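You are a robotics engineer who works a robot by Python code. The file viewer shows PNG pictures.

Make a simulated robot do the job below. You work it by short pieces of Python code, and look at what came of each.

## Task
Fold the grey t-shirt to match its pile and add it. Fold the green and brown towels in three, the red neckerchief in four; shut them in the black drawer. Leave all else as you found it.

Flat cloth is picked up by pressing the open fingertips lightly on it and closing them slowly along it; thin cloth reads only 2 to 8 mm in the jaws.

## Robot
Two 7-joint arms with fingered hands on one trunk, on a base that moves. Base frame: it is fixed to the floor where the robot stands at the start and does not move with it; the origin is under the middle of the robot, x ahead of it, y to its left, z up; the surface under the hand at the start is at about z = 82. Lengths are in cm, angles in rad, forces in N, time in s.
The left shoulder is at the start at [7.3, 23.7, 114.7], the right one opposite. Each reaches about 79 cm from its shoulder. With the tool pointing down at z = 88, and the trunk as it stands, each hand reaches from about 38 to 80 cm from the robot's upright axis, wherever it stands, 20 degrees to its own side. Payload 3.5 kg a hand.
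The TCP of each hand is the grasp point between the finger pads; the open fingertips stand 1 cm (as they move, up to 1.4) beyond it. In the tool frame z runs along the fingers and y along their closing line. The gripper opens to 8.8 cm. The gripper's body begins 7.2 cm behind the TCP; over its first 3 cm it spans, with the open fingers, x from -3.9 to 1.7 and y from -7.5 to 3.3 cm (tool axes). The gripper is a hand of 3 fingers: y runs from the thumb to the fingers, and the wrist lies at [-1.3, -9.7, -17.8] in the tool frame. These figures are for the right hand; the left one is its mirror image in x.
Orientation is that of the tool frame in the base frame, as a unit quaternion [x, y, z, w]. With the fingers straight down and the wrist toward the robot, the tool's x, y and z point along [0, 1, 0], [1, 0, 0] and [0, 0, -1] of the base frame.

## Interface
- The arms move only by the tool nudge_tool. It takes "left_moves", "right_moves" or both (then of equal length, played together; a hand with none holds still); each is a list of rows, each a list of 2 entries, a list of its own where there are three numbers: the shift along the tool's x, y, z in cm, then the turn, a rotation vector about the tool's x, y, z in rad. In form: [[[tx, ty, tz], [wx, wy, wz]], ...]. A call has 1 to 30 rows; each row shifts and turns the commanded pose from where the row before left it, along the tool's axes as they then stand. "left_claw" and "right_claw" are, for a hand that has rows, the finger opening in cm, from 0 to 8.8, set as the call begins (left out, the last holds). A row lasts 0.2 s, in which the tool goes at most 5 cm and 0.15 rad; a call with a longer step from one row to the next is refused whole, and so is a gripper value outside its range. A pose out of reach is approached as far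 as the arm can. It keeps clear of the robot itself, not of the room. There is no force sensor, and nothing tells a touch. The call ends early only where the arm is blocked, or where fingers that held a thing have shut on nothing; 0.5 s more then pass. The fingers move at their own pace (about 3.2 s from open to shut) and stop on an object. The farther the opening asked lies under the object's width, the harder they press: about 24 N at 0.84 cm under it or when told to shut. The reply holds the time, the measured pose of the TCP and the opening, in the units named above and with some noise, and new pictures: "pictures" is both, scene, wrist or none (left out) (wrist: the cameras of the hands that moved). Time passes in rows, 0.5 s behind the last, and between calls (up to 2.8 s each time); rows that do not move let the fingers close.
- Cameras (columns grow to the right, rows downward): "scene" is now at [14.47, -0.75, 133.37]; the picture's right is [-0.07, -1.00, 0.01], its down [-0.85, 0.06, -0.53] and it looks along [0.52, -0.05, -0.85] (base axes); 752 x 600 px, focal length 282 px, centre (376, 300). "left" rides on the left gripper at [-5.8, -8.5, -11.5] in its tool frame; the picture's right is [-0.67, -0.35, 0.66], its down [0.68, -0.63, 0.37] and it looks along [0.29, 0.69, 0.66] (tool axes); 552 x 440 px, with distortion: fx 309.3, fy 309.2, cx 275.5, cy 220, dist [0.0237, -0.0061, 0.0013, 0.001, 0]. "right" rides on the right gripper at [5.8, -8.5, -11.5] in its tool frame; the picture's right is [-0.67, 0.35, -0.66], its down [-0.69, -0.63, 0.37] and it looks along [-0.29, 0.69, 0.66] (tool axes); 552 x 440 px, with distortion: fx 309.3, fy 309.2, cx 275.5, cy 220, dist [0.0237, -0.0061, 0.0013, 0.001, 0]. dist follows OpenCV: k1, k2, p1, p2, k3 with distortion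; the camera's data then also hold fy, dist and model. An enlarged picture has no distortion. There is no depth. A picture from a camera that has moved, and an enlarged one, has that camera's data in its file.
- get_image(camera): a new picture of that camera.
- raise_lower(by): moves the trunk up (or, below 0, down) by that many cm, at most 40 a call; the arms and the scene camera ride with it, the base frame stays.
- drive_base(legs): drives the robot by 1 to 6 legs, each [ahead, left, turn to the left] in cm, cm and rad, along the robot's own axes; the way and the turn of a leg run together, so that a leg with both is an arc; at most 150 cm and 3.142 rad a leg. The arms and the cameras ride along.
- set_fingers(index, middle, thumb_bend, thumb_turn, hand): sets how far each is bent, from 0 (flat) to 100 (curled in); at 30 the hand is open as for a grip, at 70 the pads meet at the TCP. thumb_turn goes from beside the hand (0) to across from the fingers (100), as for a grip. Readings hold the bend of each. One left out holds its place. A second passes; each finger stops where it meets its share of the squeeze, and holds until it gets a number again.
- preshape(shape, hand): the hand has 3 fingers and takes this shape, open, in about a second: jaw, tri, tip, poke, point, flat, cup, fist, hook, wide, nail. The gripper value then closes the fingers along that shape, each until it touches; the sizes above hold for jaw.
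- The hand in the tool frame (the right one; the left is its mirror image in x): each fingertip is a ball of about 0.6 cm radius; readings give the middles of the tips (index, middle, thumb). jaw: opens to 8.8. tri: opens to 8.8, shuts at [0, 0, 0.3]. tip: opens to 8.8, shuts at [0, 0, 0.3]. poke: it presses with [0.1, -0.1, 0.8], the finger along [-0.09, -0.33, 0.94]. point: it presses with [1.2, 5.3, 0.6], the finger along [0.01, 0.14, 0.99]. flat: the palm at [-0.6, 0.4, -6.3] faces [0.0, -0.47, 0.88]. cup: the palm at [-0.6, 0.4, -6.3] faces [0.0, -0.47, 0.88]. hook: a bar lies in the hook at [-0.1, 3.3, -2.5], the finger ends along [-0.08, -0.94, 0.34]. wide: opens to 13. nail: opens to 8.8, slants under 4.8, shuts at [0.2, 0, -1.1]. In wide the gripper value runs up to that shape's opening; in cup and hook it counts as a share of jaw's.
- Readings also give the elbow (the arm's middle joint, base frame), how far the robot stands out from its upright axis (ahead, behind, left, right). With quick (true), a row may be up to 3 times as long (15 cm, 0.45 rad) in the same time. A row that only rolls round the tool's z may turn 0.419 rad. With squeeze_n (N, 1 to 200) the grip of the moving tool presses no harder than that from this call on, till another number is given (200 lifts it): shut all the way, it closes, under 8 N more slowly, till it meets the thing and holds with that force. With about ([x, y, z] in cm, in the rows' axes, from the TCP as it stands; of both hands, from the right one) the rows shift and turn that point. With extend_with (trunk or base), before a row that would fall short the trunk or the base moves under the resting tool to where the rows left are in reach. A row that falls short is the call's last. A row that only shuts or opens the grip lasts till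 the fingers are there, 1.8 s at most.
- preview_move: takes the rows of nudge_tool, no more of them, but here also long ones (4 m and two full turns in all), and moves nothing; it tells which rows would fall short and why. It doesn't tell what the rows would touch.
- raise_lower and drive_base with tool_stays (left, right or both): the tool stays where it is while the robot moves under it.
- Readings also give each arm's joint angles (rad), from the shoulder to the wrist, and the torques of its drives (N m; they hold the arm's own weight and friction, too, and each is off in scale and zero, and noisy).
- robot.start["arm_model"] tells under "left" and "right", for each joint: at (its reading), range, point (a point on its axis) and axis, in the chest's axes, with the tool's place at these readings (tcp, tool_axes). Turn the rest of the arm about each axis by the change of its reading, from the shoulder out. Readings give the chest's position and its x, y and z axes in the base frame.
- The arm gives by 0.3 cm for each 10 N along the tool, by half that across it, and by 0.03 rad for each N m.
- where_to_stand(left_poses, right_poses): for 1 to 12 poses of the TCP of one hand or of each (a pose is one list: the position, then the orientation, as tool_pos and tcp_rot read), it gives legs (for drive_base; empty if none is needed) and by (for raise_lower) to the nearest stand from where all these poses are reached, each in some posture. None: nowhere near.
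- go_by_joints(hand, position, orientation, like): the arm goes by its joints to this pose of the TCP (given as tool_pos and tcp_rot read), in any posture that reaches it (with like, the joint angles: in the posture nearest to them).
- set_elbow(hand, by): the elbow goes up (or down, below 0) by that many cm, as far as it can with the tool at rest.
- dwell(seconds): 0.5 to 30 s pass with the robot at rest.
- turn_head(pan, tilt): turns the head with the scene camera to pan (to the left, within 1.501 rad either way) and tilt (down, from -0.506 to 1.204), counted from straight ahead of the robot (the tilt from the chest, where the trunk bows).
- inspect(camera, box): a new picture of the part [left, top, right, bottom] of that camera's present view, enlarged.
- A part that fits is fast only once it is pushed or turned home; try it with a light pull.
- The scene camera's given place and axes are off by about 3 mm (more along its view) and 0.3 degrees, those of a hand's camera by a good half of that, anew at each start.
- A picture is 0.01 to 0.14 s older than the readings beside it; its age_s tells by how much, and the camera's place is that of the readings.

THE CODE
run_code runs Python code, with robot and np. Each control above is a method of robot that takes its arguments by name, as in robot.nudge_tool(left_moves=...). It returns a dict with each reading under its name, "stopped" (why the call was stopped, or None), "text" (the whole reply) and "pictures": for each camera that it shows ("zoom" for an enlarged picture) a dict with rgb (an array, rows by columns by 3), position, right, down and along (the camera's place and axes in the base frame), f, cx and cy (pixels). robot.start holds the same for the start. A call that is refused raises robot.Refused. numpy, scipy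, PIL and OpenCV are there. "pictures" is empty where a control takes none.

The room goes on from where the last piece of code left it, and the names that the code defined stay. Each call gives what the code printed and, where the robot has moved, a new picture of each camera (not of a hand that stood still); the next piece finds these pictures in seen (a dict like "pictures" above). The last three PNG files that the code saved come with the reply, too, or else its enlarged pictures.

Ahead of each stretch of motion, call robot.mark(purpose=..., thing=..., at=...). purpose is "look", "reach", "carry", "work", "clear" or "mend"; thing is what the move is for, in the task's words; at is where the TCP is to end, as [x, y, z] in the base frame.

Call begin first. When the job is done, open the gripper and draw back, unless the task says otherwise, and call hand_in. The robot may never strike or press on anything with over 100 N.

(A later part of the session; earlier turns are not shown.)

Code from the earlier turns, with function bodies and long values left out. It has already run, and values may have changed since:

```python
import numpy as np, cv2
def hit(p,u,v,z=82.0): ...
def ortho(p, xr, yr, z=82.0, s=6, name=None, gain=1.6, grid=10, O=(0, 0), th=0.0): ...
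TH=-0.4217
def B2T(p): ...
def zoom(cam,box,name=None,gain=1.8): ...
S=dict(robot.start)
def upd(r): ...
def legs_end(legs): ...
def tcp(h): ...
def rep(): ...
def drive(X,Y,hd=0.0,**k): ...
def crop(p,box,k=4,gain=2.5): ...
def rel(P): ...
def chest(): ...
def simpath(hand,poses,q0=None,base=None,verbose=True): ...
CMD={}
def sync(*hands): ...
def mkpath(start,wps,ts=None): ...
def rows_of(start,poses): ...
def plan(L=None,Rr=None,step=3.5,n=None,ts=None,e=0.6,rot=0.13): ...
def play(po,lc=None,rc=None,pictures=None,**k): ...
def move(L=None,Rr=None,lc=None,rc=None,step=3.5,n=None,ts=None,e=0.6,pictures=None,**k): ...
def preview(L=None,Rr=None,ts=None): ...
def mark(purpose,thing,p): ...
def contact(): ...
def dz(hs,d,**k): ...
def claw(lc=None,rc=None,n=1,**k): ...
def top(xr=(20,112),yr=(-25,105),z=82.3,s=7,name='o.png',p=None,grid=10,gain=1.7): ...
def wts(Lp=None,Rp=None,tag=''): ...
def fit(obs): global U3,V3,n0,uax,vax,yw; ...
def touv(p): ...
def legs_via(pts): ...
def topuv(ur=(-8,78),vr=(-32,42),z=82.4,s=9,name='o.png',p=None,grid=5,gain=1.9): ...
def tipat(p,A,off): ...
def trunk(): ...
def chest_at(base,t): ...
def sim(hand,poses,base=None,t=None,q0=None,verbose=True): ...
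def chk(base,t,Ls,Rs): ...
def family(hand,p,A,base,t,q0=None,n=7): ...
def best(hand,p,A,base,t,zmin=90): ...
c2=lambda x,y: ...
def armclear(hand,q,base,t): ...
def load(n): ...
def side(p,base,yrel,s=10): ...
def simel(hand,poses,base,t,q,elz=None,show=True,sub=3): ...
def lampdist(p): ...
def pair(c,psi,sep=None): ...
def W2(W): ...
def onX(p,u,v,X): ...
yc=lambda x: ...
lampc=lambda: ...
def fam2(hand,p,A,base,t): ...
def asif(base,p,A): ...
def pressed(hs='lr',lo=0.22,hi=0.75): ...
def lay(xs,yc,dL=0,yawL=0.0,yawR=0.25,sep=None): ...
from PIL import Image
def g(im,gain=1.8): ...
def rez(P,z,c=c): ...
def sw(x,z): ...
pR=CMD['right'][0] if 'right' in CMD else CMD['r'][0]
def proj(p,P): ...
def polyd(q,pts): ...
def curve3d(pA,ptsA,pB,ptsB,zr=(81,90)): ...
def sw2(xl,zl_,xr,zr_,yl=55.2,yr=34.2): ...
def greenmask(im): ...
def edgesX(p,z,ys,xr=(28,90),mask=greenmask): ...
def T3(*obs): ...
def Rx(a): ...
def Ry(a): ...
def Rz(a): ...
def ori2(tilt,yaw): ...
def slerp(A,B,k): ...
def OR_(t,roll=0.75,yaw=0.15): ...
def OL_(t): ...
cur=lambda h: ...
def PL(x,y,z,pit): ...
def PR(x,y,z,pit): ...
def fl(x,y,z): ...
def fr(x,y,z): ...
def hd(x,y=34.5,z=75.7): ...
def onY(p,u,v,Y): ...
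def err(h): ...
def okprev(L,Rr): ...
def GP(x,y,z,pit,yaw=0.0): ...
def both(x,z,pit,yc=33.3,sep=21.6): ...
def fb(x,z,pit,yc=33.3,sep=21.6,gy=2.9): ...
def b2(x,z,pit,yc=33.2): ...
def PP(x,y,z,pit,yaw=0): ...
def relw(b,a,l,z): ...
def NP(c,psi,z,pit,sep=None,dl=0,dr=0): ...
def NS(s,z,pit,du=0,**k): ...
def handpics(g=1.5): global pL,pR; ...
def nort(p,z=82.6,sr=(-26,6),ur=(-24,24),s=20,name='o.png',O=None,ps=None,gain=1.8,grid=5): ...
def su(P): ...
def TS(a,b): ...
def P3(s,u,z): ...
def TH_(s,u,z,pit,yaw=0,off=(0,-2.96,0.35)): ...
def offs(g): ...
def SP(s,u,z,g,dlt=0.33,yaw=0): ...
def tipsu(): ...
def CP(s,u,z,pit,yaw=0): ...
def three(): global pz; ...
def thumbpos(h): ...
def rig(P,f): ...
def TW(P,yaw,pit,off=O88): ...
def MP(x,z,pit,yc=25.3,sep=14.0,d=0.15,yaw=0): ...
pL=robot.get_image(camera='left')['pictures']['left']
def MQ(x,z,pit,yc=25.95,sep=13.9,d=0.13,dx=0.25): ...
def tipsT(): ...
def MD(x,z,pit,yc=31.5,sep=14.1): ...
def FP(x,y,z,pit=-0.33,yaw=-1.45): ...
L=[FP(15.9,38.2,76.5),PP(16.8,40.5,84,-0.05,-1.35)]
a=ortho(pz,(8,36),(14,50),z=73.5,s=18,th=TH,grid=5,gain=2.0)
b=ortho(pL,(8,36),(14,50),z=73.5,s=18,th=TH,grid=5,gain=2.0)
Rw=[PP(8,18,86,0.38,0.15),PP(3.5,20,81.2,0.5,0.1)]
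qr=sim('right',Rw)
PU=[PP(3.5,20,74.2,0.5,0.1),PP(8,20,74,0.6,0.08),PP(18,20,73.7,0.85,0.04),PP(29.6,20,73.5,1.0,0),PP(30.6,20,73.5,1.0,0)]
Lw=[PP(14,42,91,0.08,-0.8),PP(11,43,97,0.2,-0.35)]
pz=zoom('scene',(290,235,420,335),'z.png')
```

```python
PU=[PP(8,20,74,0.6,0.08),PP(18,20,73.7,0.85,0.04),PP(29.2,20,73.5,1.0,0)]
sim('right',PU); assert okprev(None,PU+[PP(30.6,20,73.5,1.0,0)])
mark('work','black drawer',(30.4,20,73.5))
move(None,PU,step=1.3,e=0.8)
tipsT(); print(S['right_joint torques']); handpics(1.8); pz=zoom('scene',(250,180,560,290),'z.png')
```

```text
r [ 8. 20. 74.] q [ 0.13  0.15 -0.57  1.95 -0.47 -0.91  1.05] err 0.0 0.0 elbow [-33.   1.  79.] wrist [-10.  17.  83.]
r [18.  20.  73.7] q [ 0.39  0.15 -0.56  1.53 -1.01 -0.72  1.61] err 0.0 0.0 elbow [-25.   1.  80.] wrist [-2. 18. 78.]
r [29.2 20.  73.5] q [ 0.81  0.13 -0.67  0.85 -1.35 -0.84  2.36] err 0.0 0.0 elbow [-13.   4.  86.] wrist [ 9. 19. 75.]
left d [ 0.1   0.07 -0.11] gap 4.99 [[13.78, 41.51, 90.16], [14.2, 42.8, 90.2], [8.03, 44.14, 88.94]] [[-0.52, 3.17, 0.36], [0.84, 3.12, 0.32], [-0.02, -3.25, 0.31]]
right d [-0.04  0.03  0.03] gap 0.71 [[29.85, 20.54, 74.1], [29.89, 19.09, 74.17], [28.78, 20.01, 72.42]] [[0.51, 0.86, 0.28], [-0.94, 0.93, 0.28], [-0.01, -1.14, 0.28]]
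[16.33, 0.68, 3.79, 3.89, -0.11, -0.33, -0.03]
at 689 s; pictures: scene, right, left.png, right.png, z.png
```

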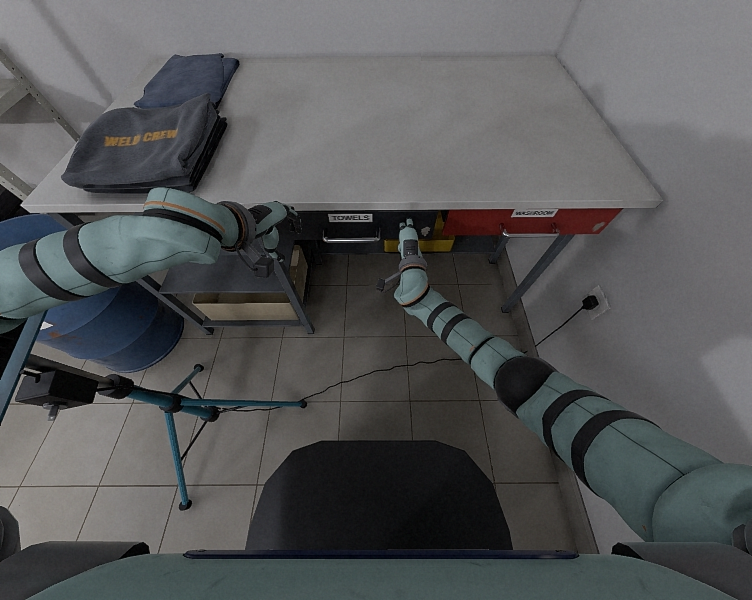

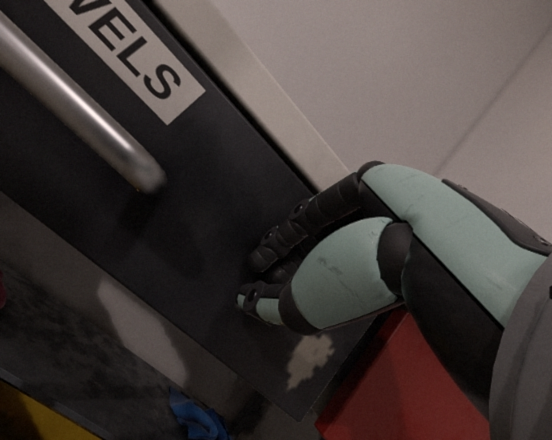

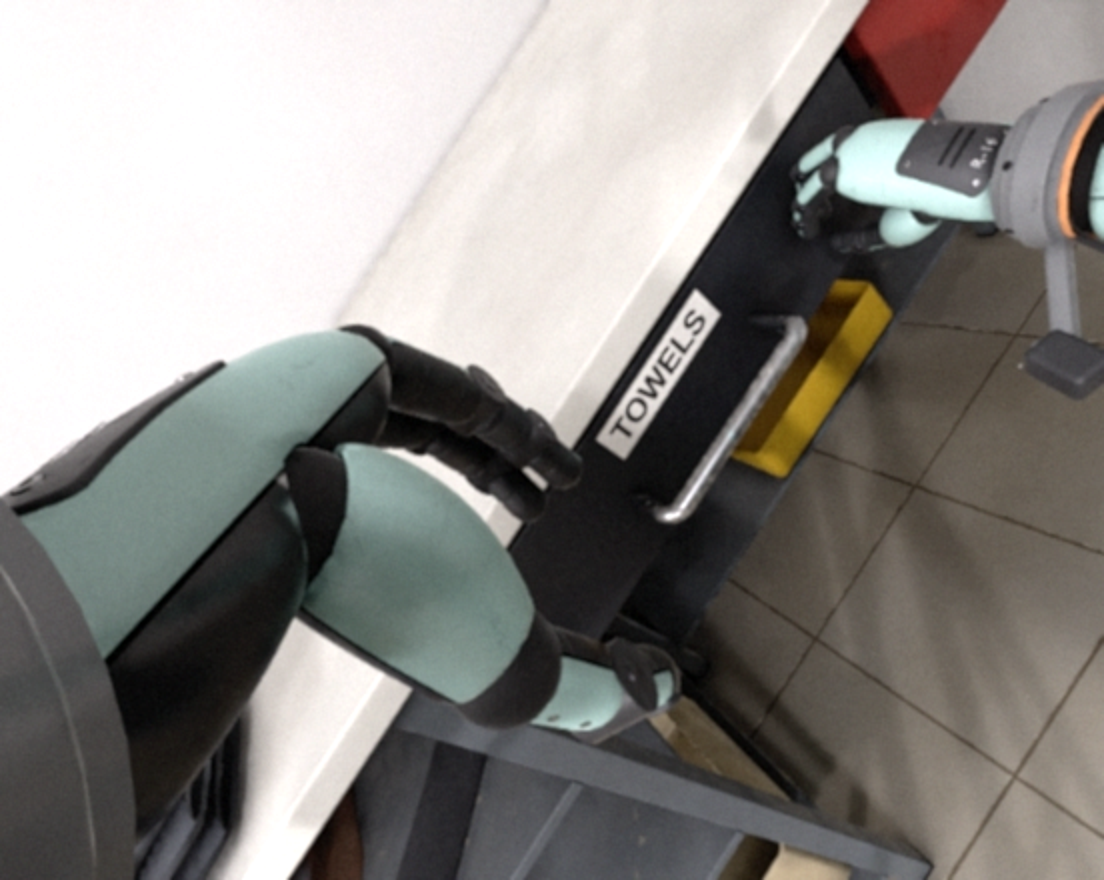

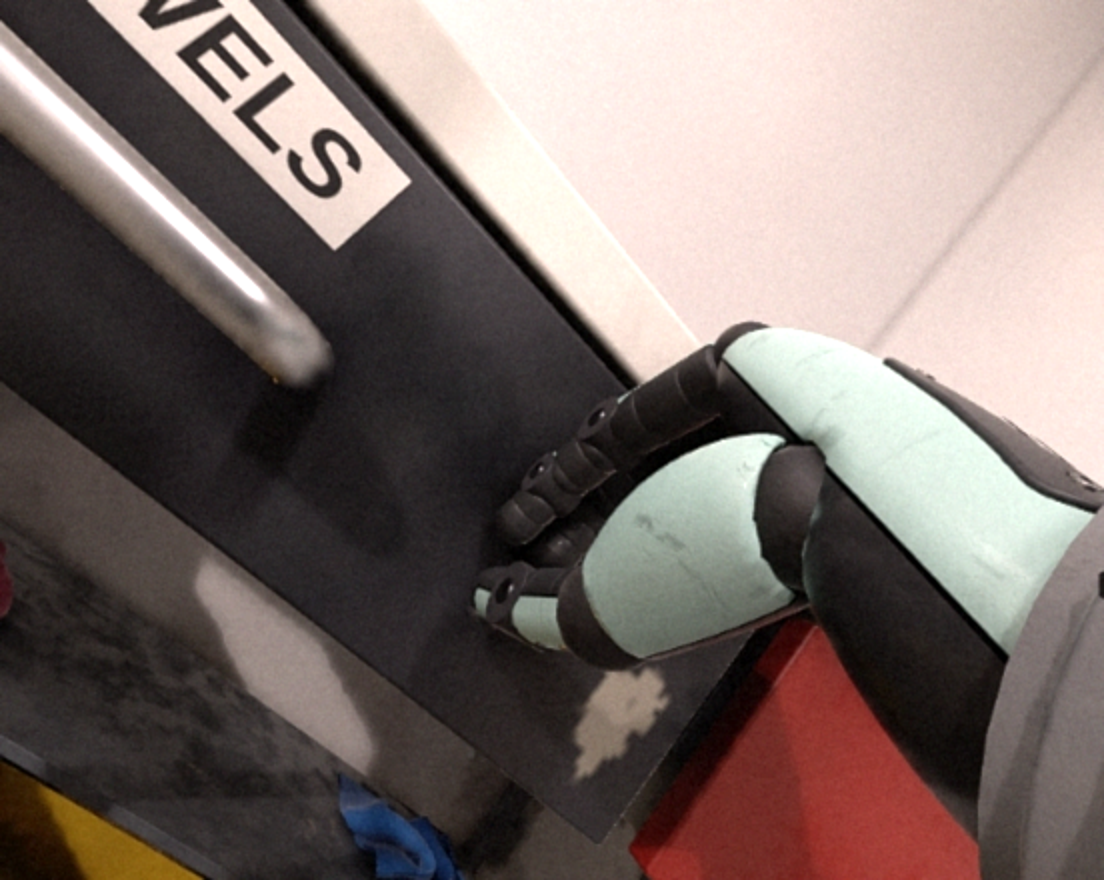

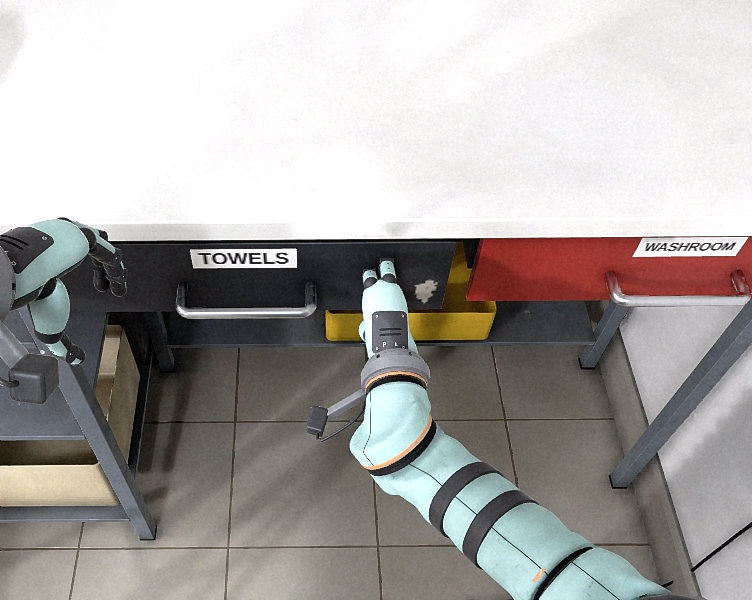

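```python
move(None,[PP(30.45,20,73.5,1.0,0)],step=0.4)
tipsT(); print(S['right_joint torques']); pz=zoom('scene',(280,195,540,255),'z.png')
```

```text
left d [ 0.06  0.03 -0.09] gap 4.99 [[13.74, 41.46, 90.18], [14.16, 42.76, 90.22], [8.0, 44.11, 88.96]] [[-0.52, 3.17, 0.36], [0.84, 3.12, 0.32], [-0.02, -3.25, 0.31]]
right d [-0.11 -0.03  0.06] gap 0.78 [[31.03, 20.48, 74.13], [31.07, 19.03, 74.2], [29.96, 19.95, 72.45]] [[0.51, 0.86, 0.28], [-0.94, 0.93, 0.28], [-0.01, -1.14, 0.28]]
[18.95, 0.17, 3.5, 3.66, -0.16, -0.37, -0.02]
at 690 s; pictures: scene, right, z.png
```

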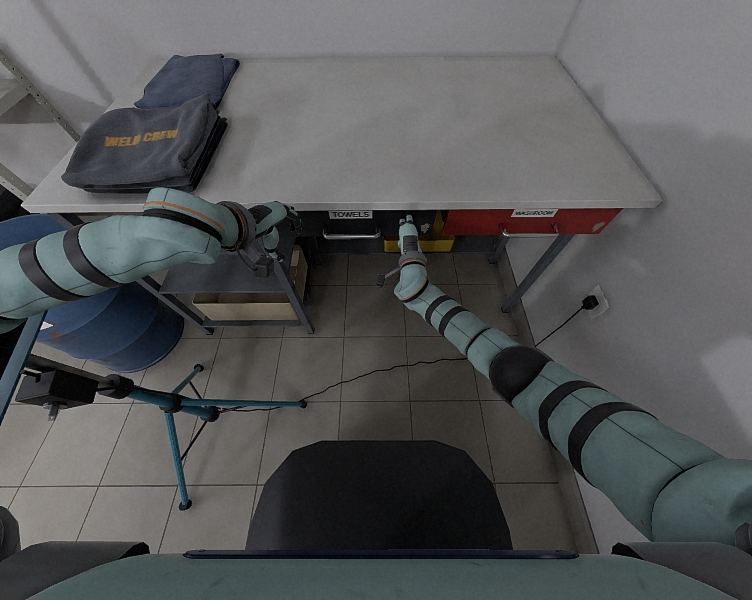

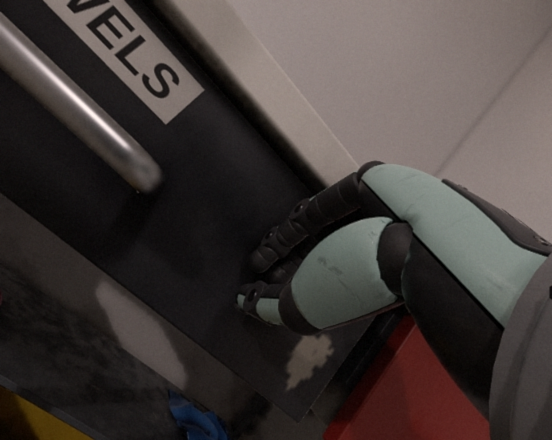

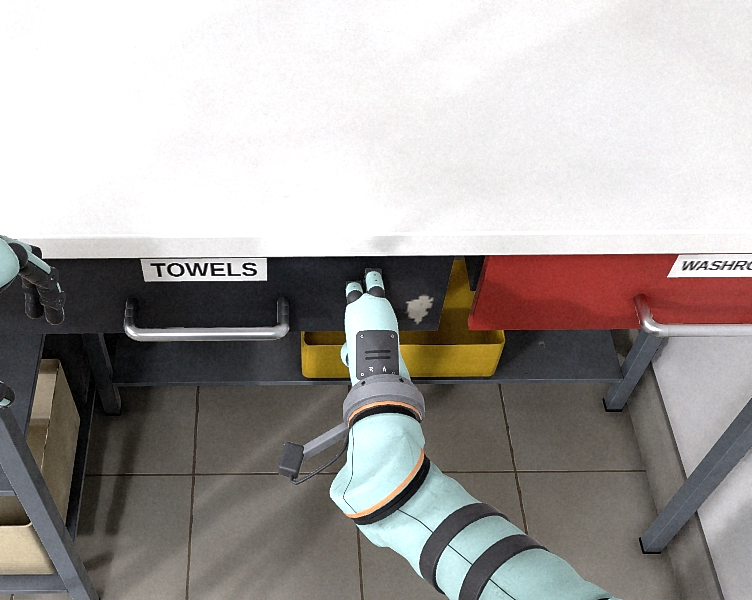

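```python
p0=tcp('right')[0].copy()
move(None,[PP(30.75,20,73.5,1.0,0)],n=1)
tipsT(); print((tcp('right')[0]-p0).round(2),S['right_joint torques']); pz2=zoom('scene',(280,195,540,255),'z.png')
def edge(p,x0,x1,y0,y1):
    g=p['rgb'][y0:y1,x0:x1].astype(float).mean((1,2)); d=np.abs(np.diff(g)); i=int(np.argmax(d)); w=d[i-2:i+3]; return y0+(np.arange(i-2,i+3)*w).sum()/w.sum()
print('label lower edge',edge(pz,150,260,276,290),edge(pz2,150,260,276,290),'table edge',edge(pz,20,130,250,268),edge(pz2,20,130,250,268))
```

```text
left d [-0.    0.05 -0.07] gap 4.99 [[13.68, 41.49, 90.21], [14.09, 42.79, 90.24], [7.93, 44.13, 88.98]] [[-0.52, 3.17, 0.36], [0.84, 3.12, 0.32], [-0.02, -3.25, 0.31]]
right d [-0.34 -0.05  0.11] gap 0.71 [[31.07, 20.46, 74.12], [30.98, 19.01, 74.17], [30.04, 19.94, 72.5]] [[0.51, 0.79, 0.29], [-0.94, 0.78, 0.19], [-0.01, -1.14, 0.28]]
[ 0.07 -0.01  0.05] [18.68, 1.43, 4.46, 3.06, 0.12, -0.09, -0.07]
label lower edge 280.0521844136801 280.06063986529153 table edge 257.2834205152592 257.2620069204152
at 690 s; pictures: scene, z.png
```

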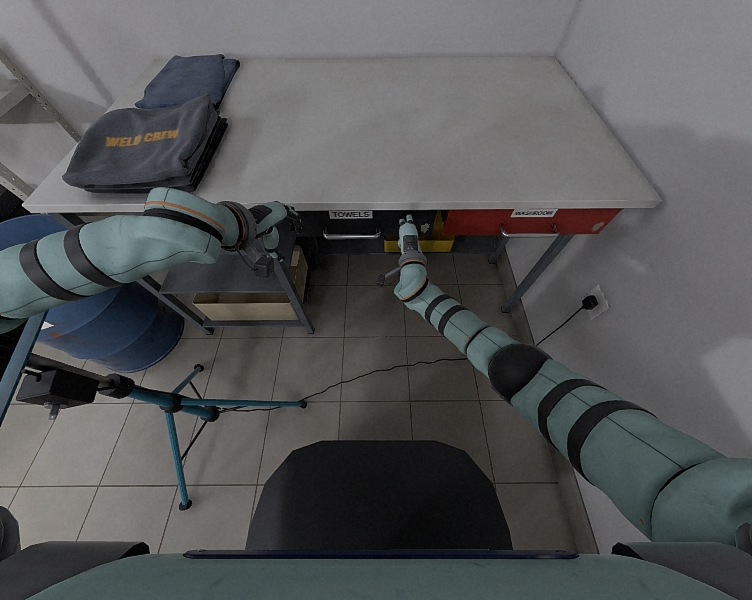

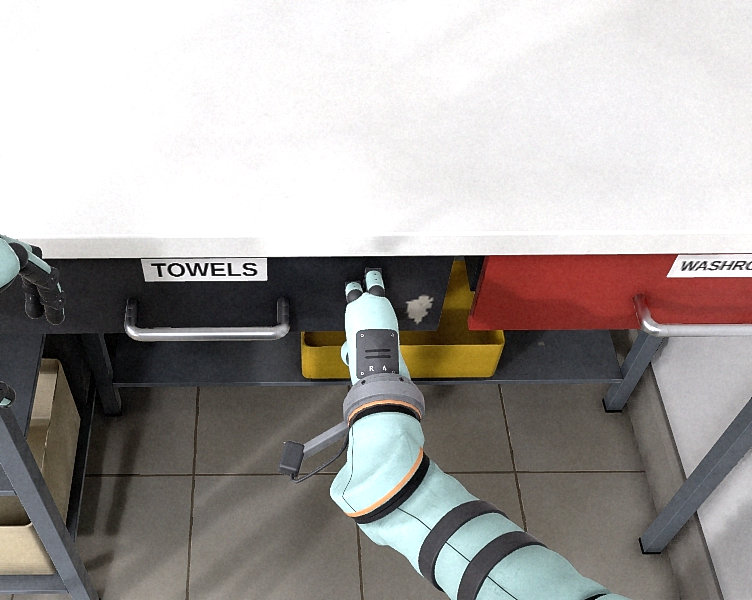

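```python
Rr=[PP(22,19.5,74.2,0.9,0),PP(14,15,80,0.6,0.05),PP(9,11,87,0.3,0.1)]
pl,Al=CMD['left']
L=[(pl+[-0.5,-0.3,0.3],Al),(pl+[-1.8,-1,0.8],Al),(pl+[-3,-1.8,1.2],Al)]
assert okprev(L,Rr)
mark('clear','black drawer',Rr[-1][0])
po,rows=plan(L,Rr,2.0); k=4
play({h:po[h][:k] for h in po}); play({h:po[h][k:] for h in po},8.8,8.8)
upd(robot.dwell(seconds=1.5)); rep()
z1=zoom('scene',(50,40,260,205),'shirt.png'); z2=zoom('scene',(230,185,640,300),'drawers.png')
Image.fromarray(np.clip(robot.start['pictures']['scene']['rgb']*1.4,0,255).astype(np.uint8)).save('start.png')
```

```text
t 697.0 base [-4.0386e+01  2.7236e+01 -3.0000e-03] stopped None trunk [-18.2, 27.2]
left [ 7.95 41.25 91.13] y [ 0.92 -0.34  0.2 ] z [ 0.19 -0.07 -0.98] gap 8.21 elbow [-13.  74. 104.] q [1.031, 1.157, -0.838, 2.344, 1.096, -1.473, 1.499]
right [ 8.89 11.   86.94] y [0.95 0.09 0.3 ] z [ 0.3   0.03 -0.95] gap 8.28 elbow [-23.  -5.  82.] q [0.433, 0.328, -0.248, 2.313, 0.637, -1.855, 1.004]
at 697 s; pictures: scene, right, left, shirt.png, drawers.png, start.png
```

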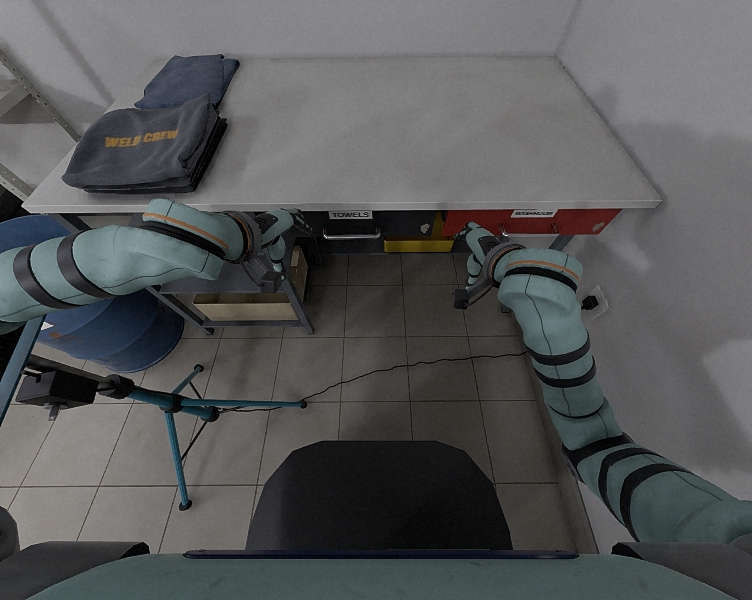

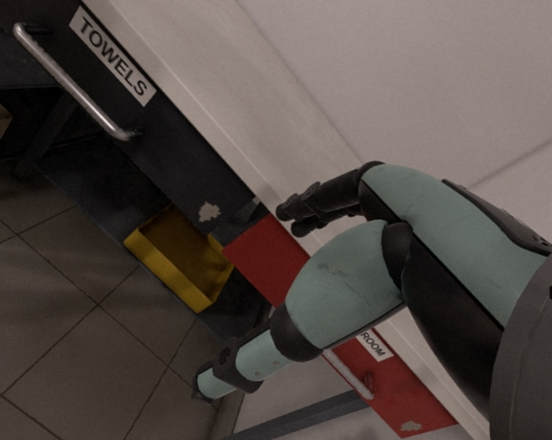

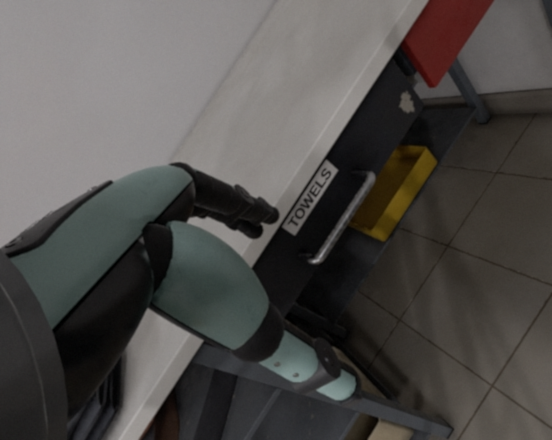

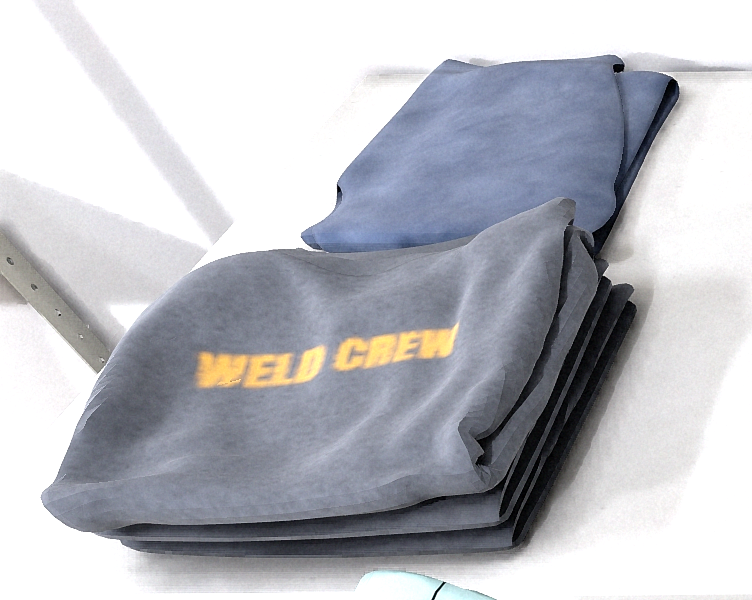

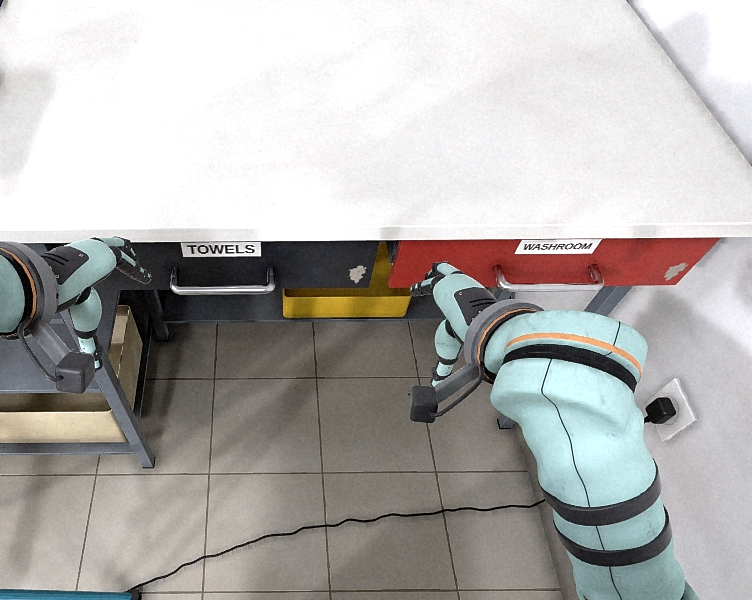

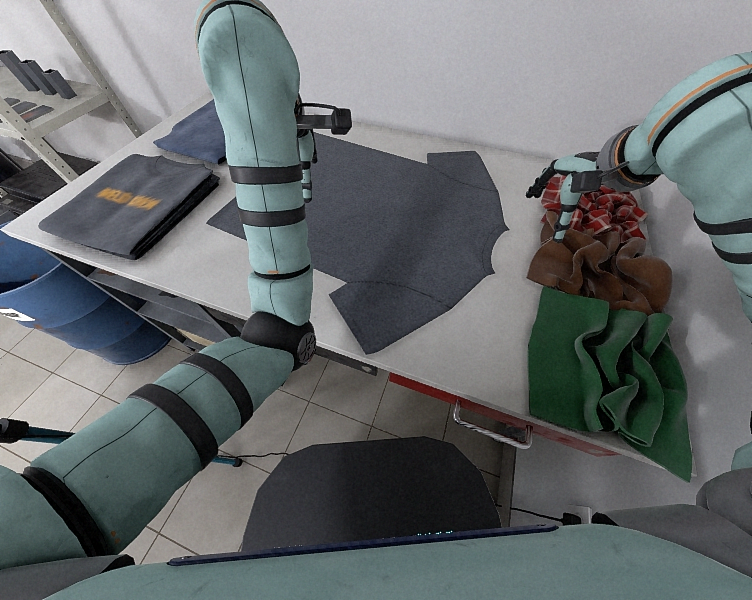

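Request:
hand_in()

```text
Handed in.
```

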